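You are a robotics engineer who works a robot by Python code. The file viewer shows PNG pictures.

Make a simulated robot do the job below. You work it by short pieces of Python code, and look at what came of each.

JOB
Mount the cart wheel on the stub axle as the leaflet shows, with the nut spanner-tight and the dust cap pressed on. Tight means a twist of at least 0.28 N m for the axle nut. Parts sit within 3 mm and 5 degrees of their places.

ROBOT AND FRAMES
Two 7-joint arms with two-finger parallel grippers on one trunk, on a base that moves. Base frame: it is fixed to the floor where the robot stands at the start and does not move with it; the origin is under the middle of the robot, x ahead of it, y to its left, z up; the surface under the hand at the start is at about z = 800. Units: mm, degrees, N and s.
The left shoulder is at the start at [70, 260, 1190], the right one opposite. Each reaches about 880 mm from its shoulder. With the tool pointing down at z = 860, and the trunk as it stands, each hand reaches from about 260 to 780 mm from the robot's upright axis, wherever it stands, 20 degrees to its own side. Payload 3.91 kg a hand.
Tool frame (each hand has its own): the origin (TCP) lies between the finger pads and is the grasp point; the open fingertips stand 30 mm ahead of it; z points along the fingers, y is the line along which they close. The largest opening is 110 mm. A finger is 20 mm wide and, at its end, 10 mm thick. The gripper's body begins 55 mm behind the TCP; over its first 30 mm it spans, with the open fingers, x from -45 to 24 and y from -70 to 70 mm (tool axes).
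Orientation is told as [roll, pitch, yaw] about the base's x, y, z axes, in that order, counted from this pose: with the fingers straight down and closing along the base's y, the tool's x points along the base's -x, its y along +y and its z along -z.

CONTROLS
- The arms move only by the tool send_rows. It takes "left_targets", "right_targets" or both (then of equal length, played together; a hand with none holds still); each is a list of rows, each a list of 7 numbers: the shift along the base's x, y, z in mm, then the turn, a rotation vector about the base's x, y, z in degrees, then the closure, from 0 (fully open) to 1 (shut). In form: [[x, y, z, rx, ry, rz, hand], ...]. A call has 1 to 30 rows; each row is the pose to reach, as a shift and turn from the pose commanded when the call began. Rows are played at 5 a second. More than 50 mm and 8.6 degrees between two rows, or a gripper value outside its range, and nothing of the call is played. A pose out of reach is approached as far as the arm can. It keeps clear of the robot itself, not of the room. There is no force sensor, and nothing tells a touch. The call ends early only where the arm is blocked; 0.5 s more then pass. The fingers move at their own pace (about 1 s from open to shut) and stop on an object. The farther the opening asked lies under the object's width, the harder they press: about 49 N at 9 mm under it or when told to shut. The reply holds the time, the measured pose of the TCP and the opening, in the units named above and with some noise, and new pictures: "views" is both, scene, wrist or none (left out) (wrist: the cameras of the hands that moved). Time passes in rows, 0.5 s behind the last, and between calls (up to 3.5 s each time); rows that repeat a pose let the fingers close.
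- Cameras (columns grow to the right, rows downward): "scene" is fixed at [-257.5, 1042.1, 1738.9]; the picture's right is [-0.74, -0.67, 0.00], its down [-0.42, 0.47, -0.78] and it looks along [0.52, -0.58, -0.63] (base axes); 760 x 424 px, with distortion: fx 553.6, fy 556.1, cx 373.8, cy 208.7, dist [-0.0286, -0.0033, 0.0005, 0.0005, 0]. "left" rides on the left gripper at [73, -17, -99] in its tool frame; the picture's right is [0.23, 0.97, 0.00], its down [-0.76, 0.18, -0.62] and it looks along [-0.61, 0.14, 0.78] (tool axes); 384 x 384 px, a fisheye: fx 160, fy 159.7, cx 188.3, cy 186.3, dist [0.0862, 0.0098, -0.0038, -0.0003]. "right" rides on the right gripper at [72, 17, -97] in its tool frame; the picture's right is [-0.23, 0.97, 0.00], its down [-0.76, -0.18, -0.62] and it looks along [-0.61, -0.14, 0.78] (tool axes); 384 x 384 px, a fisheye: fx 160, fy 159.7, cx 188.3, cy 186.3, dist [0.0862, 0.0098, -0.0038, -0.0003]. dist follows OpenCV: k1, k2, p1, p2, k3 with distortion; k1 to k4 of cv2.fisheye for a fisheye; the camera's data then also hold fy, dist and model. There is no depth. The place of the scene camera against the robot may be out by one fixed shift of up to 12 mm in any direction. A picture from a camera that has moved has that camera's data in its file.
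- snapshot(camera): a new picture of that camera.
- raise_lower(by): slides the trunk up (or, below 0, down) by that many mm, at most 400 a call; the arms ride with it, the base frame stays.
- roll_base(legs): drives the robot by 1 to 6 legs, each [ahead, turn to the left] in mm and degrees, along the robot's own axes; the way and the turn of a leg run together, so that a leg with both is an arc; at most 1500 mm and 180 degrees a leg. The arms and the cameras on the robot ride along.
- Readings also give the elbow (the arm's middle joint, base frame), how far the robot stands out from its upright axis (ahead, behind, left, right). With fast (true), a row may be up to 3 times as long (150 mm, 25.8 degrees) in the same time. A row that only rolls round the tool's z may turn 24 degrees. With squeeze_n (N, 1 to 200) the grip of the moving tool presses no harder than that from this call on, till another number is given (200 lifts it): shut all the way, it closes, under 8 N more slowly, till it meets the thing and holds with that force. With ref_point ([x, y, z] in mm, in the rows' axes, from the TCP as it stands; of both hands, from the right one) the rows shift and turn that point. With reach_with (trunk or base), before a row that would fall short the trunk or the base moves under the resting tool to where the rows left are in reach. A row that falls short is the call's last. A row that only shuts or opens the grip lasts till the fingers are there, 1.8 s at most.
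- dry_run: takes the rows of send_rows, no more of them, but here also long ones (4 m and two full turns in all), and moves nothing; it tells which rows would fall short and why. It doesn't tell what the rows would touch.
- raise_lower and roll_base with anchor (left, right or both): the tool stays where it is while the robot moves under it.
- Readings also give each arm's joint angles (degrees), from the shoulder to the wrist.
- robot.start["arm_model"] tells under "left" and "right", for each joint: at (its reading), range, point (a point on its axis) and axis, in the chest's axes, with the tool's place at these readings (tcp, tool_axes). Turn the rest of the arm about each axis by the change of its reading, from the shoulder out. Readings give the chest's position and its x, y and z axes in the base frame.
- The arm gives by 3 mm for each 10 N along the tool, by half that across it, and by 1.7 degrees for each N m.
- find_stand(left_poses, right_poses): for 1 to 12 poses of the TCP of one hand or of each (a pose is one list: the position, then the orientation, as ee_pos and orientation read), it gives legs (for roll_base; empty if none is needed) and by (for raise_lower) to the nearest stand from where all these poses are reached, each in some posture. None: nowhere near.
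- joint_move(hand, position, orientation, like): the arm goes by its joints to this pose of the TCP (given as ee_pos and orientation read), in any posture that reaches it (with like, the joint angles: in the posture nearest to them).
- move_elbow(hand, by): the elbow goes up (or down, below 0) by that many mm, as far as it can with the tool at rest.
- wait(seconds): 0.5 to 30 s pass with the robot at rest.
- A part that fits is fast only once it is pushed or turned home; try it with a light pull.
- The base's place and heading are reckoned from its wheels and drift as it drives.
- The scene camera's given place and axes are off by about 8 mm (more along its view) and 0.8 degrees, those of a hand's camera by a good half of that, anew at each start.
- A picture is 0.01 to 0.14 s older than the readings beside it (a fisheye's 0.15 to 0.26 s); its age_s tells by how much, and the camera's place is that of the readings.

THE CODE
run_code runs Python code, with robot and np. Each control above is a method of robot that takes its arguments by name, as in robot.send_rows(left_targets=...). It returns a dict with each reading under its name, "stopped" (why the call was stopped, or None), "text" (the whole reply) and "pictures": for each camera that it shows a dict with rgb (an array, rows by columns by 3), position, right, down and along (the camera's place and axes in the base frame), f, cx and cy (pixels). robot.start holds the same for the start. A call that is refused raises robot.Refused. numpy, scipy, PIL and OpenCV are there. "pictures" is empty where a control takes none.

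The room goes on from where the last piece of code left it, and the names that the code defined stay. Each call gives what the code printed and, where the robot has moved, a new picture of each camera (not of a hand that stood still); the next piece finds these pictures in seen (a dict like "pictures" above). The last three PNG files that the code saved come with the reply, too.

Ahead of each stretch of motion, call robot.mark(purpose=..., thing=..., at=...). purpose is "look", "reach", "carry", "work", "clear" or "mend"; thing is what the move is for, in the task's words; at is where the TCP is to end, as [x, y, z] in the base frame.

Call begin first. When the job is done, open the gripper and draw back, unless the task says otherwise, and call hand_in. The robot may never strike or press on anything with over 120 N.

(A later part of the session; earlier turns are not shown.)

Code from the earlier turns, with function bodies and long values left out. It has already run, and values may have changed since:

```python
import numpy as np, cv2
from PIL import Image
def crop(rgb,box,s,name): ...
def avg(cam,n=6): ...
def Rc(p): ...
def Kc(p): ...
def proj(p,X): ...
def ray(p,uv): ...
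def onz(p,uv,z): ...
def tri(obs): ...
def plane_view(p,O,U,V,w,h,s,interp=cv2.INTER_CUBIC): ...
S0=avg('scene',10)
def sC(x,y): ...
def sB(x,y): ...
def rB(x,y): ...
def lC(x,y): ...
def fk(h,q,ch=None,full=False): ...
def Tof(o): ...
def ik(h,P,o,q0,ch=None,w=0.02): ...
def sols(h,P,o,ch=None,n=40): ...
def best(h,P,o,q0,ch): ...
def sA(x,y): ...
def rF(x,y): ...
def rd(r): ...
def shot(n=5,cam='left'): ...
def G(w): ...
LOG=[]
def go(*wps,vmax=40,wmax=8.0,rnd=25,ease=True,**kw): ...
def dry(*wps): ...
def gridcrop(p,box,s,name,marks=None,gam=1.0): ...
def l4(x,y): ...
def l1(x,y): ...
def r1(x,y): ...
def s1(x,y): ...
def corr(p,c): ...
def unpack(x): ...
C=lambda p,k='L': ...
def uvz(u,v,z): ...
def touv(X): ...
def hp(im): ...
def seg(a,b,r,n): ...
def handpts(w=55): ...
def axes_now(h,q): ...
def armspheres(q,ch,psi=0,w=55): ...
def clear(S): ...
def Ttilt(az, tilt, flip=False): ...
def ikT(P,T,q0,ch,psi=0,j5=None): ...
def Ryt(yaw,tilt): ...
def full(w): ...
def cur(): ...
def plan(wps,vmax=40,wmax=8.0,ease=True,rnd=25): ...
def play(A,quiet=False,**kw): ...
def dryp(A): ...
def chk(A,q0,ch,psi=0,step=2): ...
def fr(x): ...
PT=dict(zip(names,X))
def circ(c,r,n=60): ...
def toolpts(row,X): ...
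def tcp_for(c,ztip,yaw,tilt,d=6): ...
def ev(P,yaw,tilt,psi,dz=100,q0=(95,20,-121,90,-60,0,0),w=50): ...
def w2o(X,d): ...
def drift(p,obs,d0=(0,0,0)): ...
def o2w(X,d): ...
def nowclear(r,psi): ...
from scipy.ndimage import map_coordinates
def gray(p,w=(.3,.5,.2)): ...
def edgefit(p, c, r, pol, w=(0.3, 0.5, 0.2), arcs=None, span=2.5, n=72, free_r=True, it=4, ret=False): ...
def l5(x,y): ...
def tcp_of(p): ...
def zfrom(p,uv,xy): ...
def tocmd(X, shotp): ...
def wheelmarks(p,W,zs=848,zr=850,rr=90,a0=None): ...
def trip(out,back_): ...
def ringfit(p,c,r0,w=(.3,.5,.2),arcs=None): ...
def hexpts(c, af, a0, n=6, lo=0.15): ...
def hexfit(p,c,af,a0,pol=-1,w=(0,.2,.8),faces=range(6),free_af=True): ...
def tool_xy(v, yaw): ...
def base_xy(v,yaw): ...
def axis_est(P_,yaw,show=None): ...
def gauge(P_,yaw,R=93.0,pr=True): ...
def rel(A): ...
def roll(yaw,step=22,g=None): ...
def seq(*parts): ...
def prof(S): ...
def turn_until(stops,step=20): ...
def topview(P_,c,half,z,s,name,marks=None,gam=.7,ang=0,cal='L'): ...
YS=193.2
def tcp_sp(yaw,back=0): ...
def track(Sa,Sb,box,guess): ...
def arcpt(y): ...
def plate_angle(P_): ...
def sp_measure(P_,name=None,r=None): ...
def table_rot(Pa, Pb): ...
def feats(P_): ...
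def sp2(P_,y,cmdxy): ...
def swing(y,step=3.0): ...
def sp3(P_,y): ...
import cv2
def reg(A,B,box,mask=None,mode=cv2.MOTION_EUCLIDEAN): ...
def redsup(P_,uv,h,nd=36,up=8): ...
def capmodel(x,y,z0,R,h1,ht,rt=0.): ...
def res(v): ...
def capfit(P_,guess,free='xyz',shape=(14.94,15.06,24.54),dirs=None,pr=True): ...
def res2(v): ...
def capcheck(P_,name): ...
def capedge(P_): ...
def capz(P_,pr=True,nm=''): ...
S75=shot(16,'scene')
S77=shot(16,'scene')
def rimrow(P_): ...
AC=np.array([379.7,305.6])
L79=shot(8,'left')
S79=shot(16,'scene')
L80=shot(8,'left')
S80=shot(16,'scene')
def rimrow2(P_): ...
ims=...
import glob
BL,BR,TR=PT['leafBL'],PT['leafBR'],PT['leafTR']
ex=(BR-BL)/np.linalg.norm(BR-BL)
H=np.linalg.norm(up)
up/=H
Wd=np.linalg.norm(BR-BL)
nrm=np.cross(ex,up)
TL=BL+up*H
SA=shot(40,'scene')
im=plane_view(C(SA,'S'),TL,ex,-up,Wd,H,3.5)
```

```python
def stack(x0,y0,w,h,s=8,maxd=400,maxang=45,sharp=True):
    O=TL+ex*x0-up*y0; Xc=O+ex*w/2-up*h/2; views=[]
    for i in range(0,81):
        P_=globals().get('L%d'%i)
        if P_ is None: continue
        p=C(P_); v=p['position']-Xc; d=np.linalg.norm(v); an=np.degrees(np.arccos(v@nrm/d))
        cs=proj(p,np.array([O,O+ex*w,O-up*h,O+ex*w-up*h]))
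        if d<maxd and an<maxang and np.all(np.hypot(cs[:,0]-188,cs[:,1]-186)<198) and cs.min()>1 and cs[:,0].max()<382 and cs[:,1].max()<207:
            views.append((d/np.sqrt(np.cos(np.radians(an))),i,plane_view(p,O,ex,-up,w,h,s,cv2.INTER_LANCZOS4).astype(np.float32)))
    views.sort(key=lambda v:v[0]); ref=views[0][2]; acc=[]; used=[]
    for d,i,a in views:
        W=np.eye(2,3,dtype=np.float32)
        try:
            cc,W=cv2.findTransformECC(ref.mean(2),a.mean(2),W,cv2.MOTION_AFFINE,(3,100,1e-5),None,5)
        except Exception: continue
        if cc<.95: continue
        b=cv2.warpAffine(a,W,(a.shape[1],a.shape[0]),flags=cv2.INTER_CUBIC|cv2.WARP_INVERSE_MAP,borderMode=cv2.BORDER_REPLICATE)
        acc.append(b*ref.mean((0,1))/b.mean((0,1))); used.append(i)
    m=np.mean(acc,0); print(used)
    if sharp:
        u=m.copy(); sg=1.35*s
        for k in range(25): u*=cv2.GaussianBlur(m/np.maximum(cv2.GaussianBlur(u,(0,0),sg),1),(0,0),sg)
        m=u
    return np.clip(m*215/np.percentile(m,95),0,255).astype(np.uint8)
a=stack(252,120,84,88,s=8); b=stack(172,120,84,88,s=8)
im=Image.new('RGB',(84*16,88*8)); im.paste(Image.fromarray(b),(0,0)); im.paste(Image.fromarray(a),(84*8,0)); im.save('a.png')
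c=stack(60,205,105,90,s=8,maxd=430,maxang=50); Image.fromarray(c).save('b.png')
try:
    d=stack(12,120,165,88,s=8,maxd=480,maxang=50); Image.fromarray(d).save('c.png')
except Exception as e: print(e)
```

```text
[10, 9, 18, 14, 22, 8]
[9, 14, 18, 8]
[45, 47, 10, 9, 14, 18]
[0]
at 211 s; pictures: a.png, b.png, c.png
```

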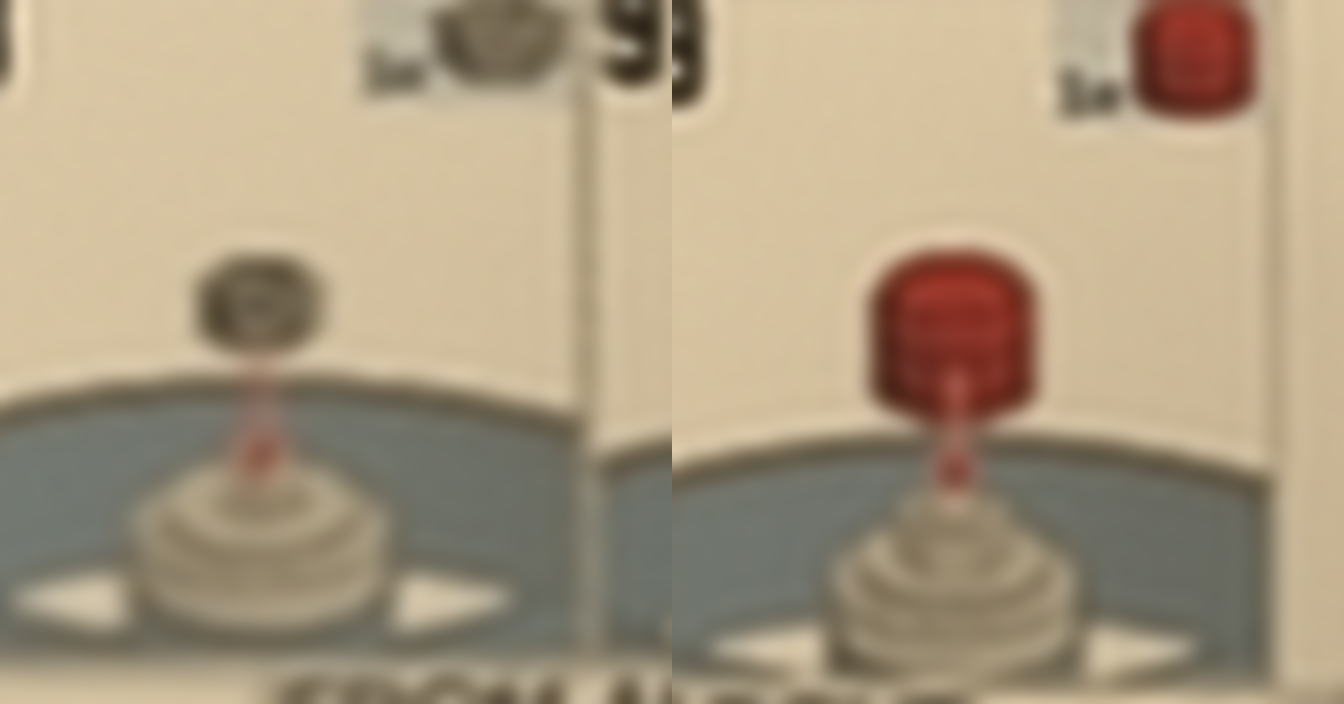

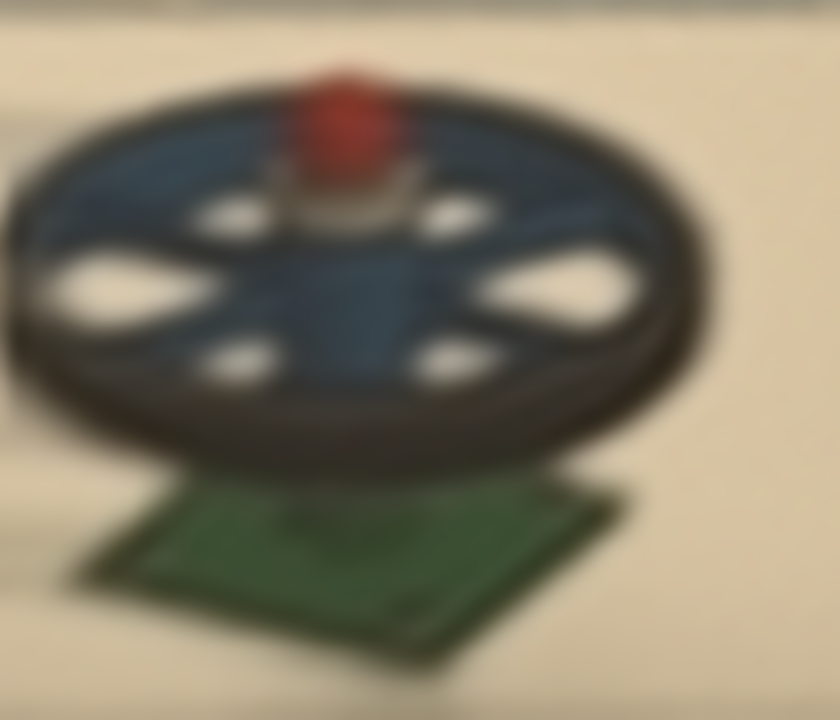

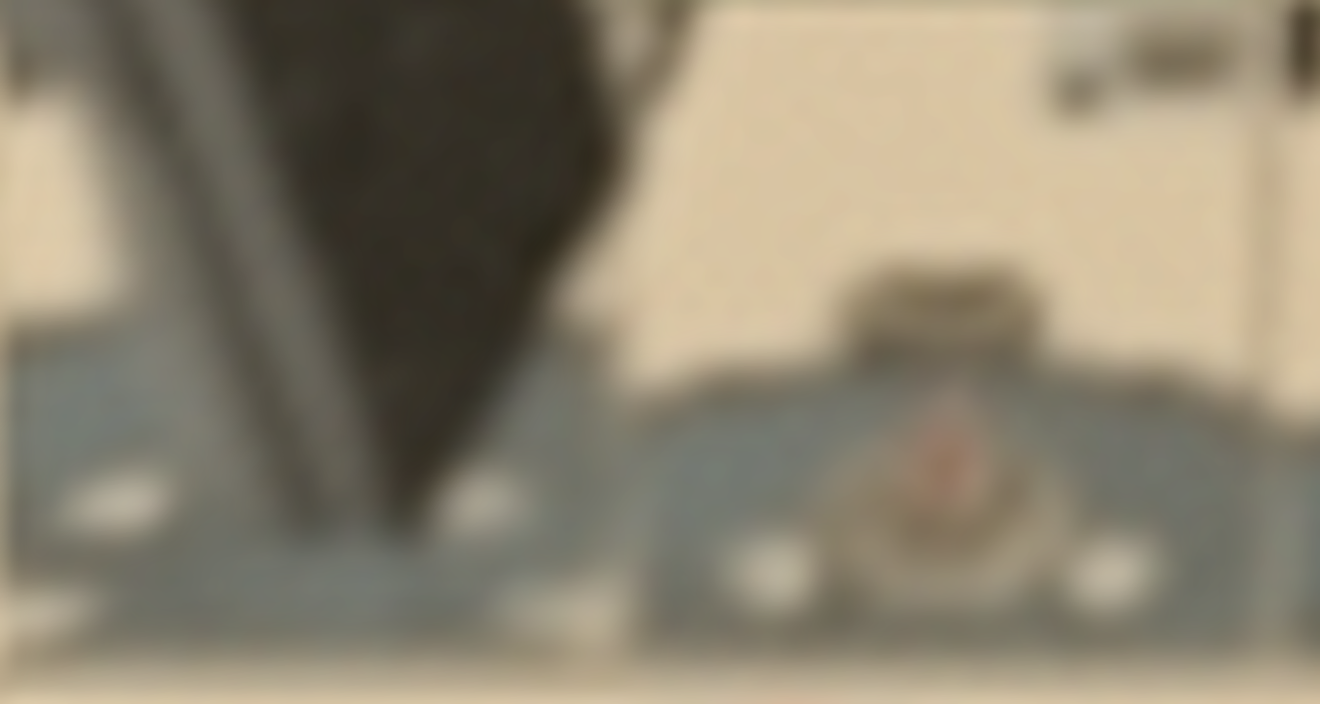

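```python
robot.mark(purpose='mend',thing='dust cap',at=[379.7,305.6,968.0])
r=play([(*AC,z,YS,1,0) for z in (973.5,971.3,969.3,967.7,966.5,966.5)])
L81=shot(8,'left'); S81=shot(24,'scene')
def state(L_,S_,zc,nm=''):
    z,d=gauge(L_,YS,pr=False); print(nm,'cmd %.1f true %.2f lag %+.2f -> %+.1f N'%(zc,z,z-zc+1.05,(z-zc+1.05)/.3),'rim in tool',tool_xy(d,YS),'far edge %.2f'%capedge(L_)[1],'scene rim row %.3f'%rimrow2(S_))
for a,b,zc in ((73,73,972.5),(74,74,965.8),(79,79,970.5),(80,80,975.5),(81,81,966.5)): state(globals()['L%d'%a],globals()['S%d'%b],zc,str(a))
```

```text
cmd [379.7 305.6 966.5 193.2   1.    0. ] | got [378.6, 307.2, 967.8] [0.2, 0.0, -166.7] w 31.1 q [102.2, 51.5, -122.5, 135.7, -68.1, -10.5, 6.2] ch 1285.4 None []
73 cmd 972.5 true 971.75 lag +0.30 -> +1.0 N rim in tool [ 0.49 -0.96] far edge 188.94 scene rim row 217.073
74 cmd 965.8 true 967.71 lag +2.96 -> +9.9 N rim in tool [ 0.23 -1.26] far edge 189.06 scene rim row 218.336
79 cmd 970.5 true 969.28 lag -0.17 -> -0.6 N rim in tool [ 1.15 -1.66] far edge 187.19 scene rim row 218.709
80 cmd 975.5 true 973.86 lag -0.59 -> -2.0 N rim in tool [ 1.38 -1.69] far edge 187.19 scene rim row 217.342
81 cmd 966.5 true 968.64 lag +3.19 -> +10.6 N rim in tool [ 1.29 -1.61] far edge 188.19 scene rim row 218.394
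at 212 s; pictures: scene, left
```

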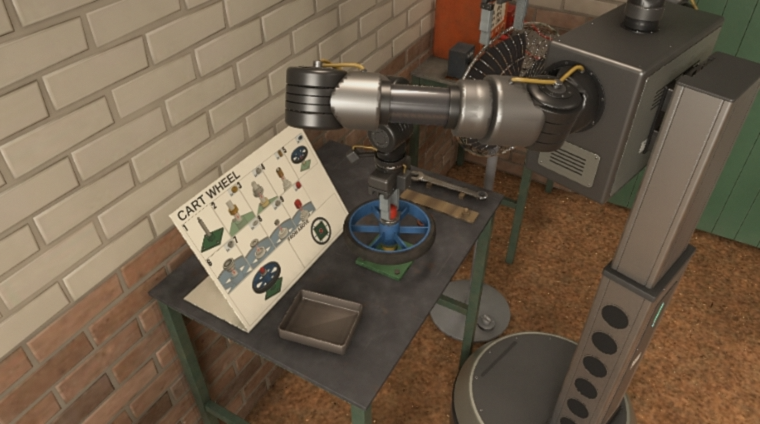

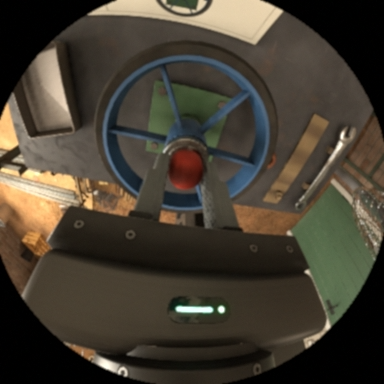

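```python
robot.mark(purpose='work',thing='dust cap',at=[379.7,305.6,968.0])
r=play([(*AC,z,YS,1,0) for z in (966.5,965.5,963.5,961.5,960,959,959)],squeeze_n=200)
L82=shot(8,'left'); S82=shot(24,'scene')
for a,b,zc in ((79,79,970.5),(81,81,966.5),(82,82,959)): state(globals()['L%d'%a],globals()['S%d'%b],zc,str(a))
ims=[Image.fromarray(P_['rgb']).crop((374,194,405,229)).resize((496,560),Image.BICUBIC) for P_ in (S79,S81,S82)]
im=Image.new('RGB',(496*3,560))
for k,a in enumerate(ims): im.paste(a,(k*496,0))
im.save('cmp.png')
```

```text
cmd [379.7 305.6 959.  193.2   1.    0. ] | got [379.0, 306.9, 966.9] [0.0, 0.1, -166.9] w 30.2 q [101.9, 51.4, -122.4, 135.3, -68.2, -10.7, 6.0] ch 1285.9 None []
79 cmd 970.5 true 969.28 lag -0.17 -> -0.6 N rim in tool [ 1.15 -1.66] far edge 187.19 scene rim row 218.709
81 cmd 966.5 true 968.64 lag +3.19 -> +10.6 N rim in tool [ 1.29 -1.61] far edge 188.19 scene rim row 218.394
82 cmd 959.0 true 965.84 lag +7.89 -> +26.3 N rim in tool [ 1.36 -1.75] far edge 189.19 scene rim row 218.607
at 213 s; pictures: scene, cmp.png
```

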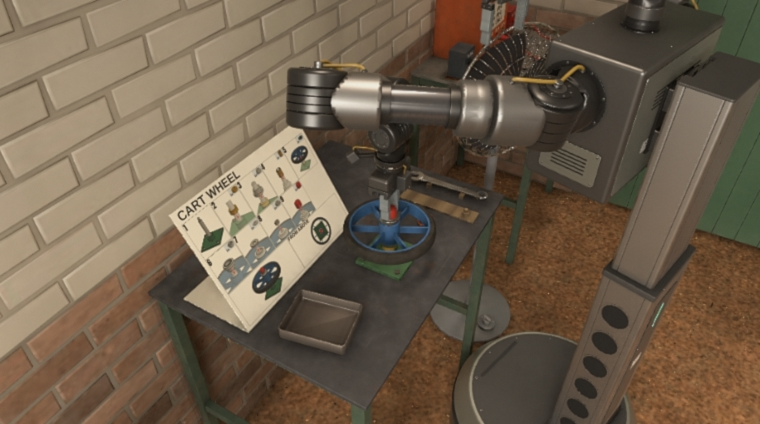

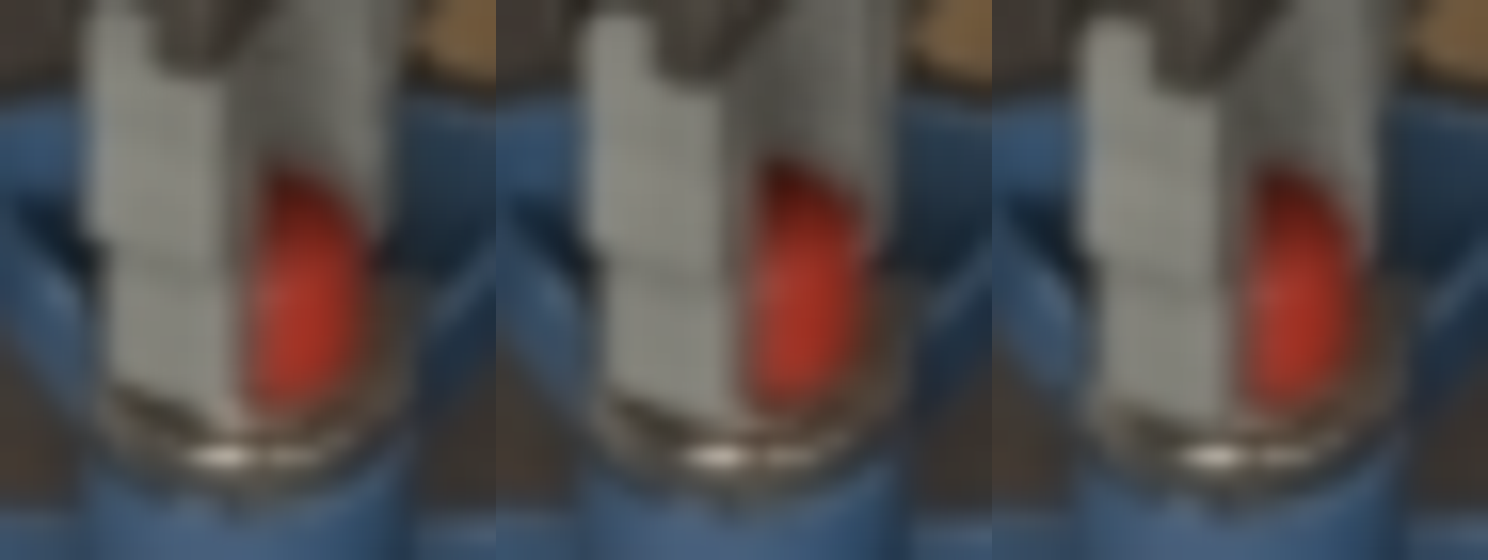

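```python
def capscene(P_):
    rgb=P_['rgb'].astype(float); q=(rgb[...,0]-rgb[...,1])/(rgb[...,0]+rgb[...,1]+10)
    def edge(prof,x0,pol):
        s=np.arange(0,len(prof)-1,.05); I=map_coordinates(prof,[s],order=3,mode='nearest'); g=np.gradient(I)*pol; W=np.maximum(g-.3*g.max(),0); return x0+(W*s).sum()/W.sum()
    R=rgb[...,0]-rgb[...,1]
    top=edge(q[199:209,391:393].mean(1),199,1); bot=edge(R[214:224,390:393].mean(1),214,-1); bot2=edge(q[214:224,390:393].mean(1),214,-1); right=edge(R[212:215,392:401].mean(0),392,-1)
    g=rgb.mean(2)[219:226,385:390].mean(1); W=np.maximum(g-.6*g.max(),0)*(np.arange(7)>1); hl=219+(W*np.arange(7)).sum()/W.sum()
    return 'top %.2f bottom %.2f %.2f right %.2f flange %.2f'%(top,bot,bot2,right,hl)
for i in (73,74,75,76,77,78,79,80,81,82): print(i,capscene(globals()['S%d'%i]))
for i in (70,71,72,74,78,79,81,82): capz(globals()['L%d'%i],nm='L%d'%i)
```

```text
73 top 202.85 bottom 217.03 217.83 right 395.58 flange 221.97
74 top 203.93 bottom 218.19 218.71 right 395.69 flange 222.13
75 top 206.49 bottom 218.26 218.83 right 395.75 flange 222.08
76 top 207.22 bottom 218.31 218.83 right 395.88 flange 222.02
77 top 207.33 bottom 218.51 218.87 right 395.78 flange 222.00
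78 top 203.98 bottom 218.53 218.81 right 395.77 flange 222.08
79 top 204.60 bottom 218.61 218.81 right 395.83 flange 222.18
80 top 203.01 bottom 217.21 218.01 right 395.86 flange 221.98
81 top 204.06 bottom 218.26 218.82 right 396.01 flange 222.23
82 top 204.46 bottom 218.53 218.79 right 395.85 flange 222.13
L70 TCP z 969.22 stud [ 0.04 -1.1 ] cap rim z by far edge 936.90, by near edge 934.96, mean 935.93  rim below TCP 33.29
L71 TCP z 968.17 stud [ 0.2  -1.32] cap rim z by far edge 936.11, by near edge 934.30, mean 935.20  rim below TCP 32.96
L72 TCP z 966.53 stud [ 0.18 -1.48] cap rim z by far edge 935.87, by near edge 933.28, mean 934.57  rim below TCP 31.96
L74 TCP z 967.71 stud [-1.18 -1.18] cap rim z by far edge 936.29, by near edge 932.88, mean 934.58  rim below TCP 33.13
L78 TCP z 991.98 stud [ 0.51 -1.85] cap rim z by far edge 935.35, by near edge 932.73, mean 934.04  rim below TCP 57.94
L79 TCP z 969.28 stud [-0.26 -1.58] cap rim z by far edge 936.11, by near edge 935.20, mean 935.65  rim below TCP 33.62
L81 TCP z 968.64 stud [-0.12 -1.53] cap rim z by far edge 937.25, by near edge 936.37, mean 936.81  rim below TCP 31.83
L82 TCP z 965.84 stud [-0.05 -1.67] cap rim z by far edge 936.16, by near edge 932.82, mean 934.49  rim below TCP 31.35
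at 213 s; pictures: none, as the robot has not moved
```

```python
robot.mark(purpose='work',thing='dust cap',at=[379.7,305.6,968.1])
r=play([(*AC,z,YS,1,0) for z in (962,965,967,967.8,968.1,968.1)])
L83=shot(8,'left'); S83=shot(24,'scene')
for a,b,zc in ((82,82,959),(83,83,968.1)): state(globals()['L%d'%a],globals()['S%d'%b],zc,str(a))
for i in (79,81,82,83): print(i,capscene(globals()['S%d'%i])); capz(globals()['L%d'%i],nm='L%d'%i)
```

```text
cmd [379.7 305.6 968.1 193.2   1.    0. ] | got [379.0, 306.9, 966.9] [0.1, 0.0, -166.9] w 30.2 q [102.8, 51.1, -123.5, 135.8, -67.5, -10.8, 6.5] ch 1285.5 None []
82 cmd 959.0 true 965.84 lag +7.89 -> +26.3 N rim in tool [ 1.36 -1.75] far edge 189.19 scene rim row 218.607
83 cmd 968.1 true 965.87 lag -1.18 -> -3.9 N rim in tool [ 1.34 -1.75] far edge 189.31 scene rim row 218.619
79 top 204.60 bottom 218.61 218.81 right 395.83 flange 222.18
L79 TCP z 969.28 stud [-0.26 -1.58] cap rim z by far edge 936.11, by near edge 935.20, mean 935.65  rim below TCP 33.62
81 top 204.06 bottom 218.26 218.82 right 396.01 flange 222.23
L81 TCP z 968.64 stud [-0.12 -1.53] cap rim z by far edge 937.25, by near edge 936.37, mean 936.81  rim below TCP 31.83
82 top 204.46 bottom 218.53 218.79 right 395.85 flange 222.13
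L82 TCP z 965.84 stud [-0.05 -1.67] cap rim z by far edge 936.16, by near edge 932.82, mean 934.49  rim below TCP 31.35
83 top 204.51 bottom 218.48 218.73 right 395.83 flange 222.05
L83 TCP z 965.87 stud [-0.07 -1.67] cap rim z by far edge 936.32, by near edge 933.37, mean 934.85  rim below TCP 31.03
at 215 s; pictures: scene
```

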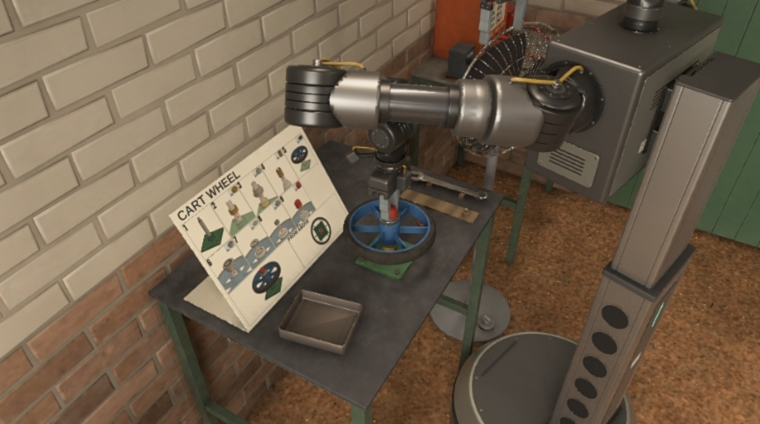

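```python
robot.mark(purpose='clear',thing='dust cap',at=[372.0,300.0,1085.0])
B=[(*AC,966.4,YS,1,0),(*AC,966.4,YS,G(48),0),(*AC,974,YS,G(52),0),(*AC,992,YS,G(64),0),(378,304.5,1022,YS,G(85),0),(375,302,1055,YS,0,0),(372.7,300.5,1077,YS,0,0),(372,300,1085,YS,0,0)]
print(dryp(B))
r=play(B)
L84=shot(8,'left'); S84=shot(24,'scene')
print(capscene(S84))
Image.fromarray(L84['rgb']).resize((1152,1152),Image.BICUBIC).save('a.png')
Image.fromarray(S84['rgb']).crop((260,130,520,370)).resize((1170,1080),Image.BICUBIC).save('b.png')
ims=[Image.fromarray(P_['rgb']).crop((372,192,408,230)).resize((504,532),Image.BICUBIC) for P_ in (S75,S77,S84)]
im=Image.new('RGB',(504*3,532))
for k,a in enumerate(ims): im.paste(a,(k*504,0))
im.save('cmp.png')
```

```text
every row is in reach
cmd [ 372.   300.  1085.   193.2    0.     0. ] | got [371.2, 300.6, 1084.9] [0.3, 0.3, -166.7] w 109.9 q [126.5, 50.7, -124.6, 143.9, -68.9, 8.9, 14.3] ch 1287.2 None []
top 203.59 bottom 218.50 218.82 right 395.77 flange 221.95
at 217 s; pictures: scene, left, a.png, b.png, cmp.png
```

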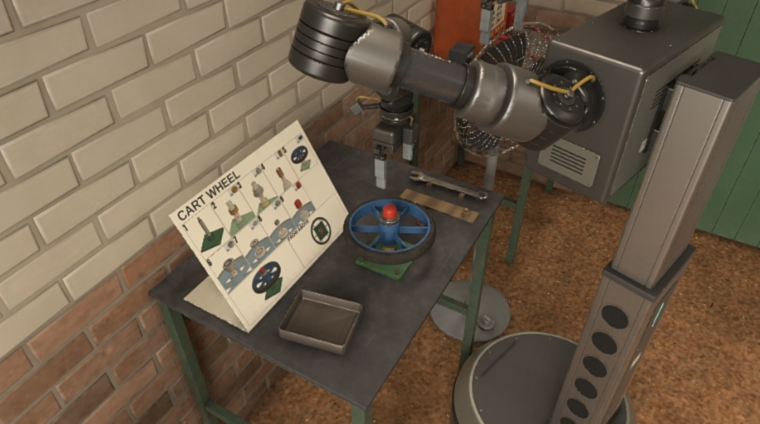

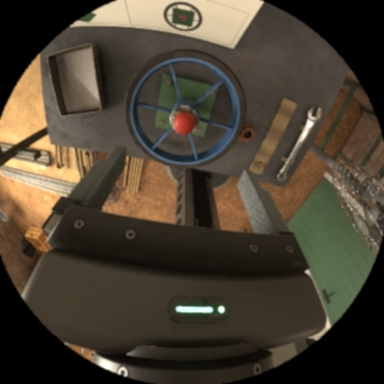

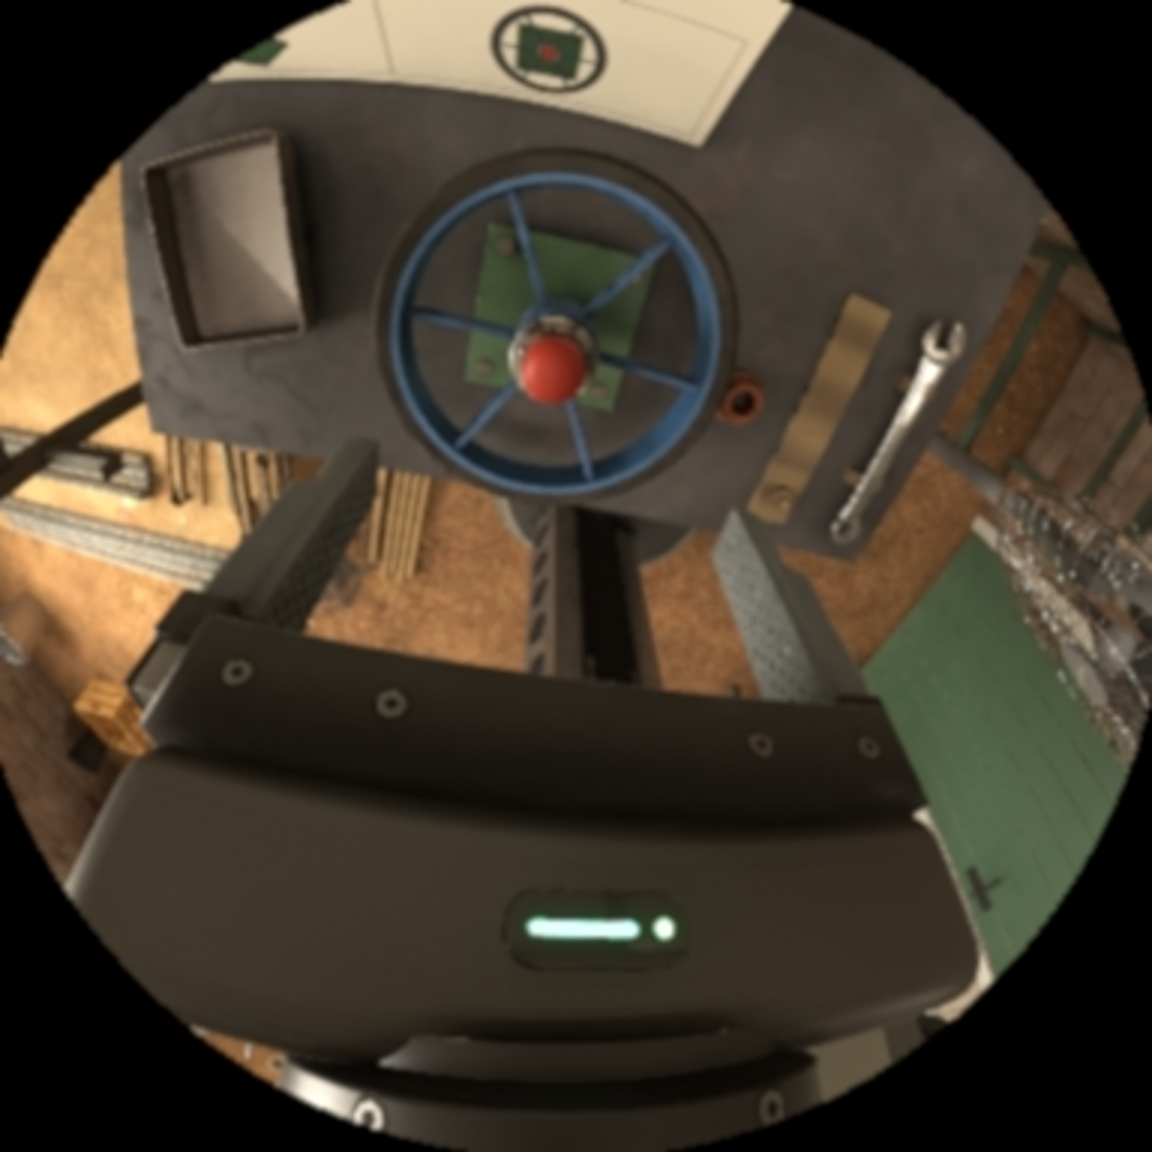

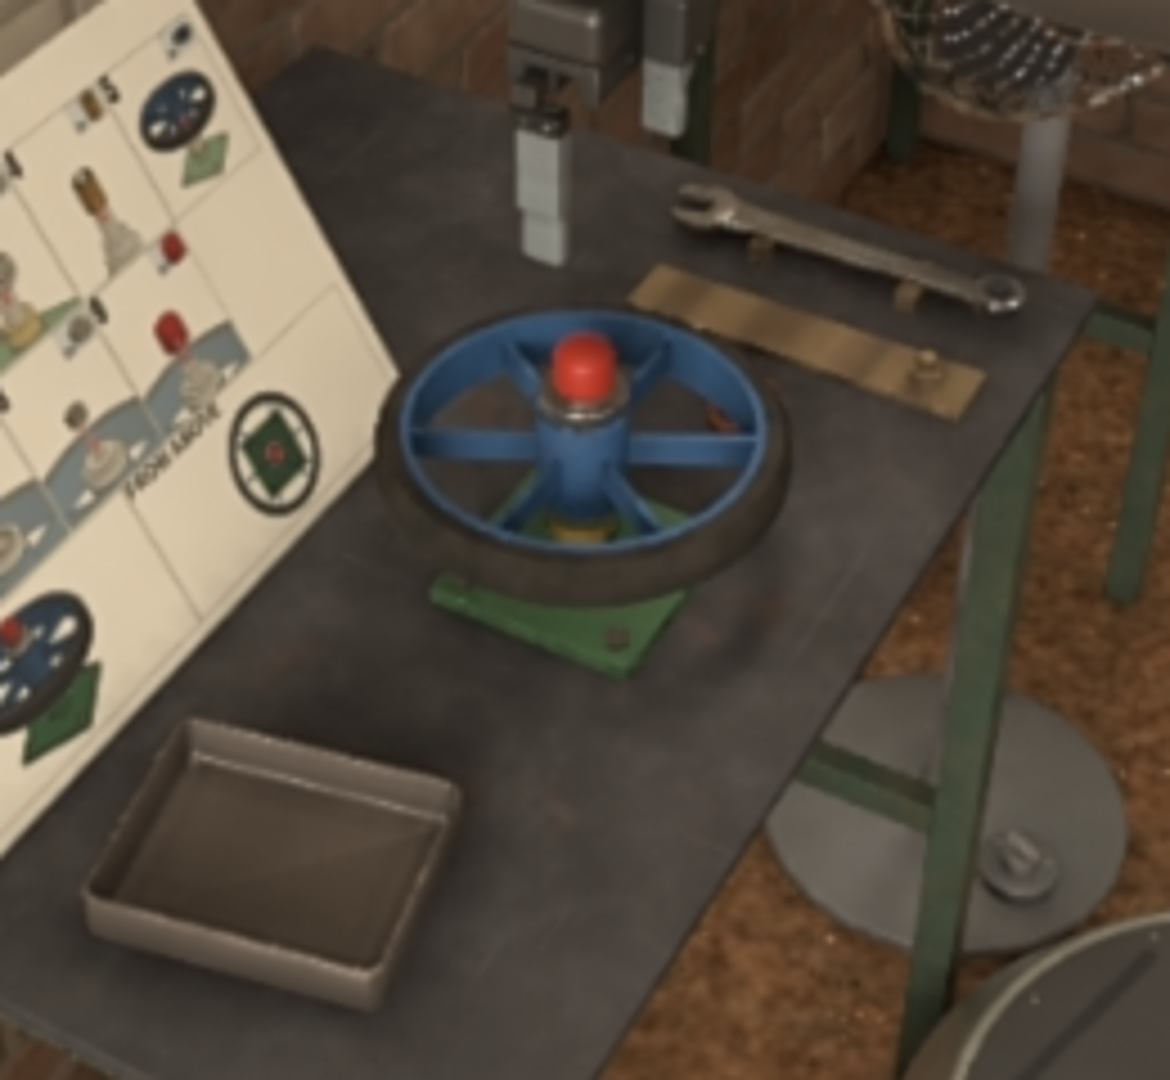

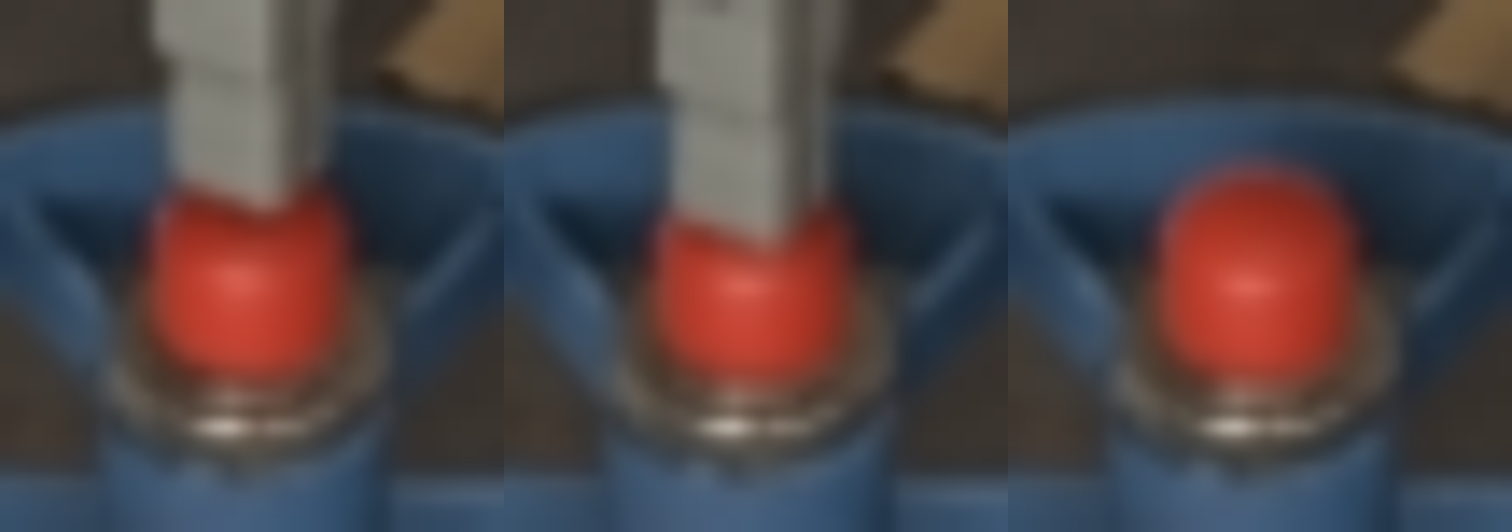

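```python
for nm,box in (('tray',(272,285,368,358)),('leaflet',(165,170,290,335)),('plate',(352,255,400,284)),('strip end',(462,205,485,228)),('fan foot',(440,285,512,340))):
    try: print(nm,reg(S0,S84,box))
    except Exception as e: print(nm,'no fit')
print('decoy at',proj(C(L84),np.array([392.5,145.3,815.])).round(1)*3)
for i in (75,77,78,84): print(i,'%.3f'%rimrow(globals()['S%d'%i]))
im=Image.new('RGB',(760*2,424)); im.paste(Image.fromarray(S0['rgb']),(0,0)); im.paste(Image.fromarray(S84['rgb']),(760,0)); im.save('cmp.png')
```

```text
tray (array([0.05, 0.05]), -0.01, 0.929)
leaflet (array([0.01, 0.  ]), -0.01, 0.999)
plate (array([-0.13,  1.15]), 0.03, 0.803)
strip end (array([-0.56, -0.41]), -14.51, 0.744)
fan foot (array([-0.,  0.]), 0.0, 0.997)
decoy at [741.  400.2]
75 218.302
77 218.555
78 218.671
84 218.566
at 217 s; pictures: cmp.png
```

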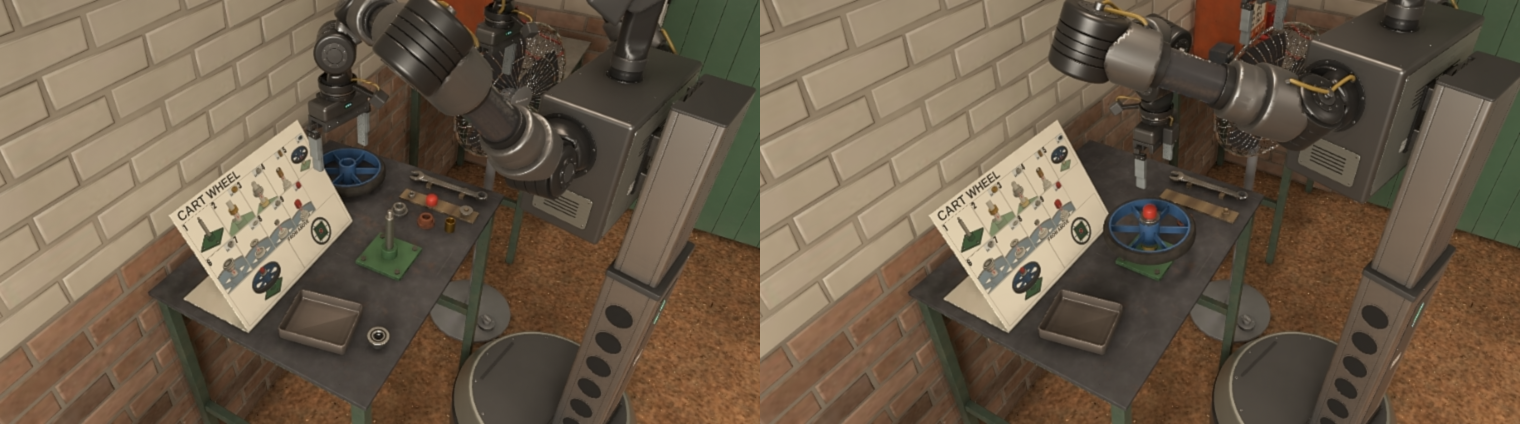

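Request:
hand_in()

```text
Handed in.
```

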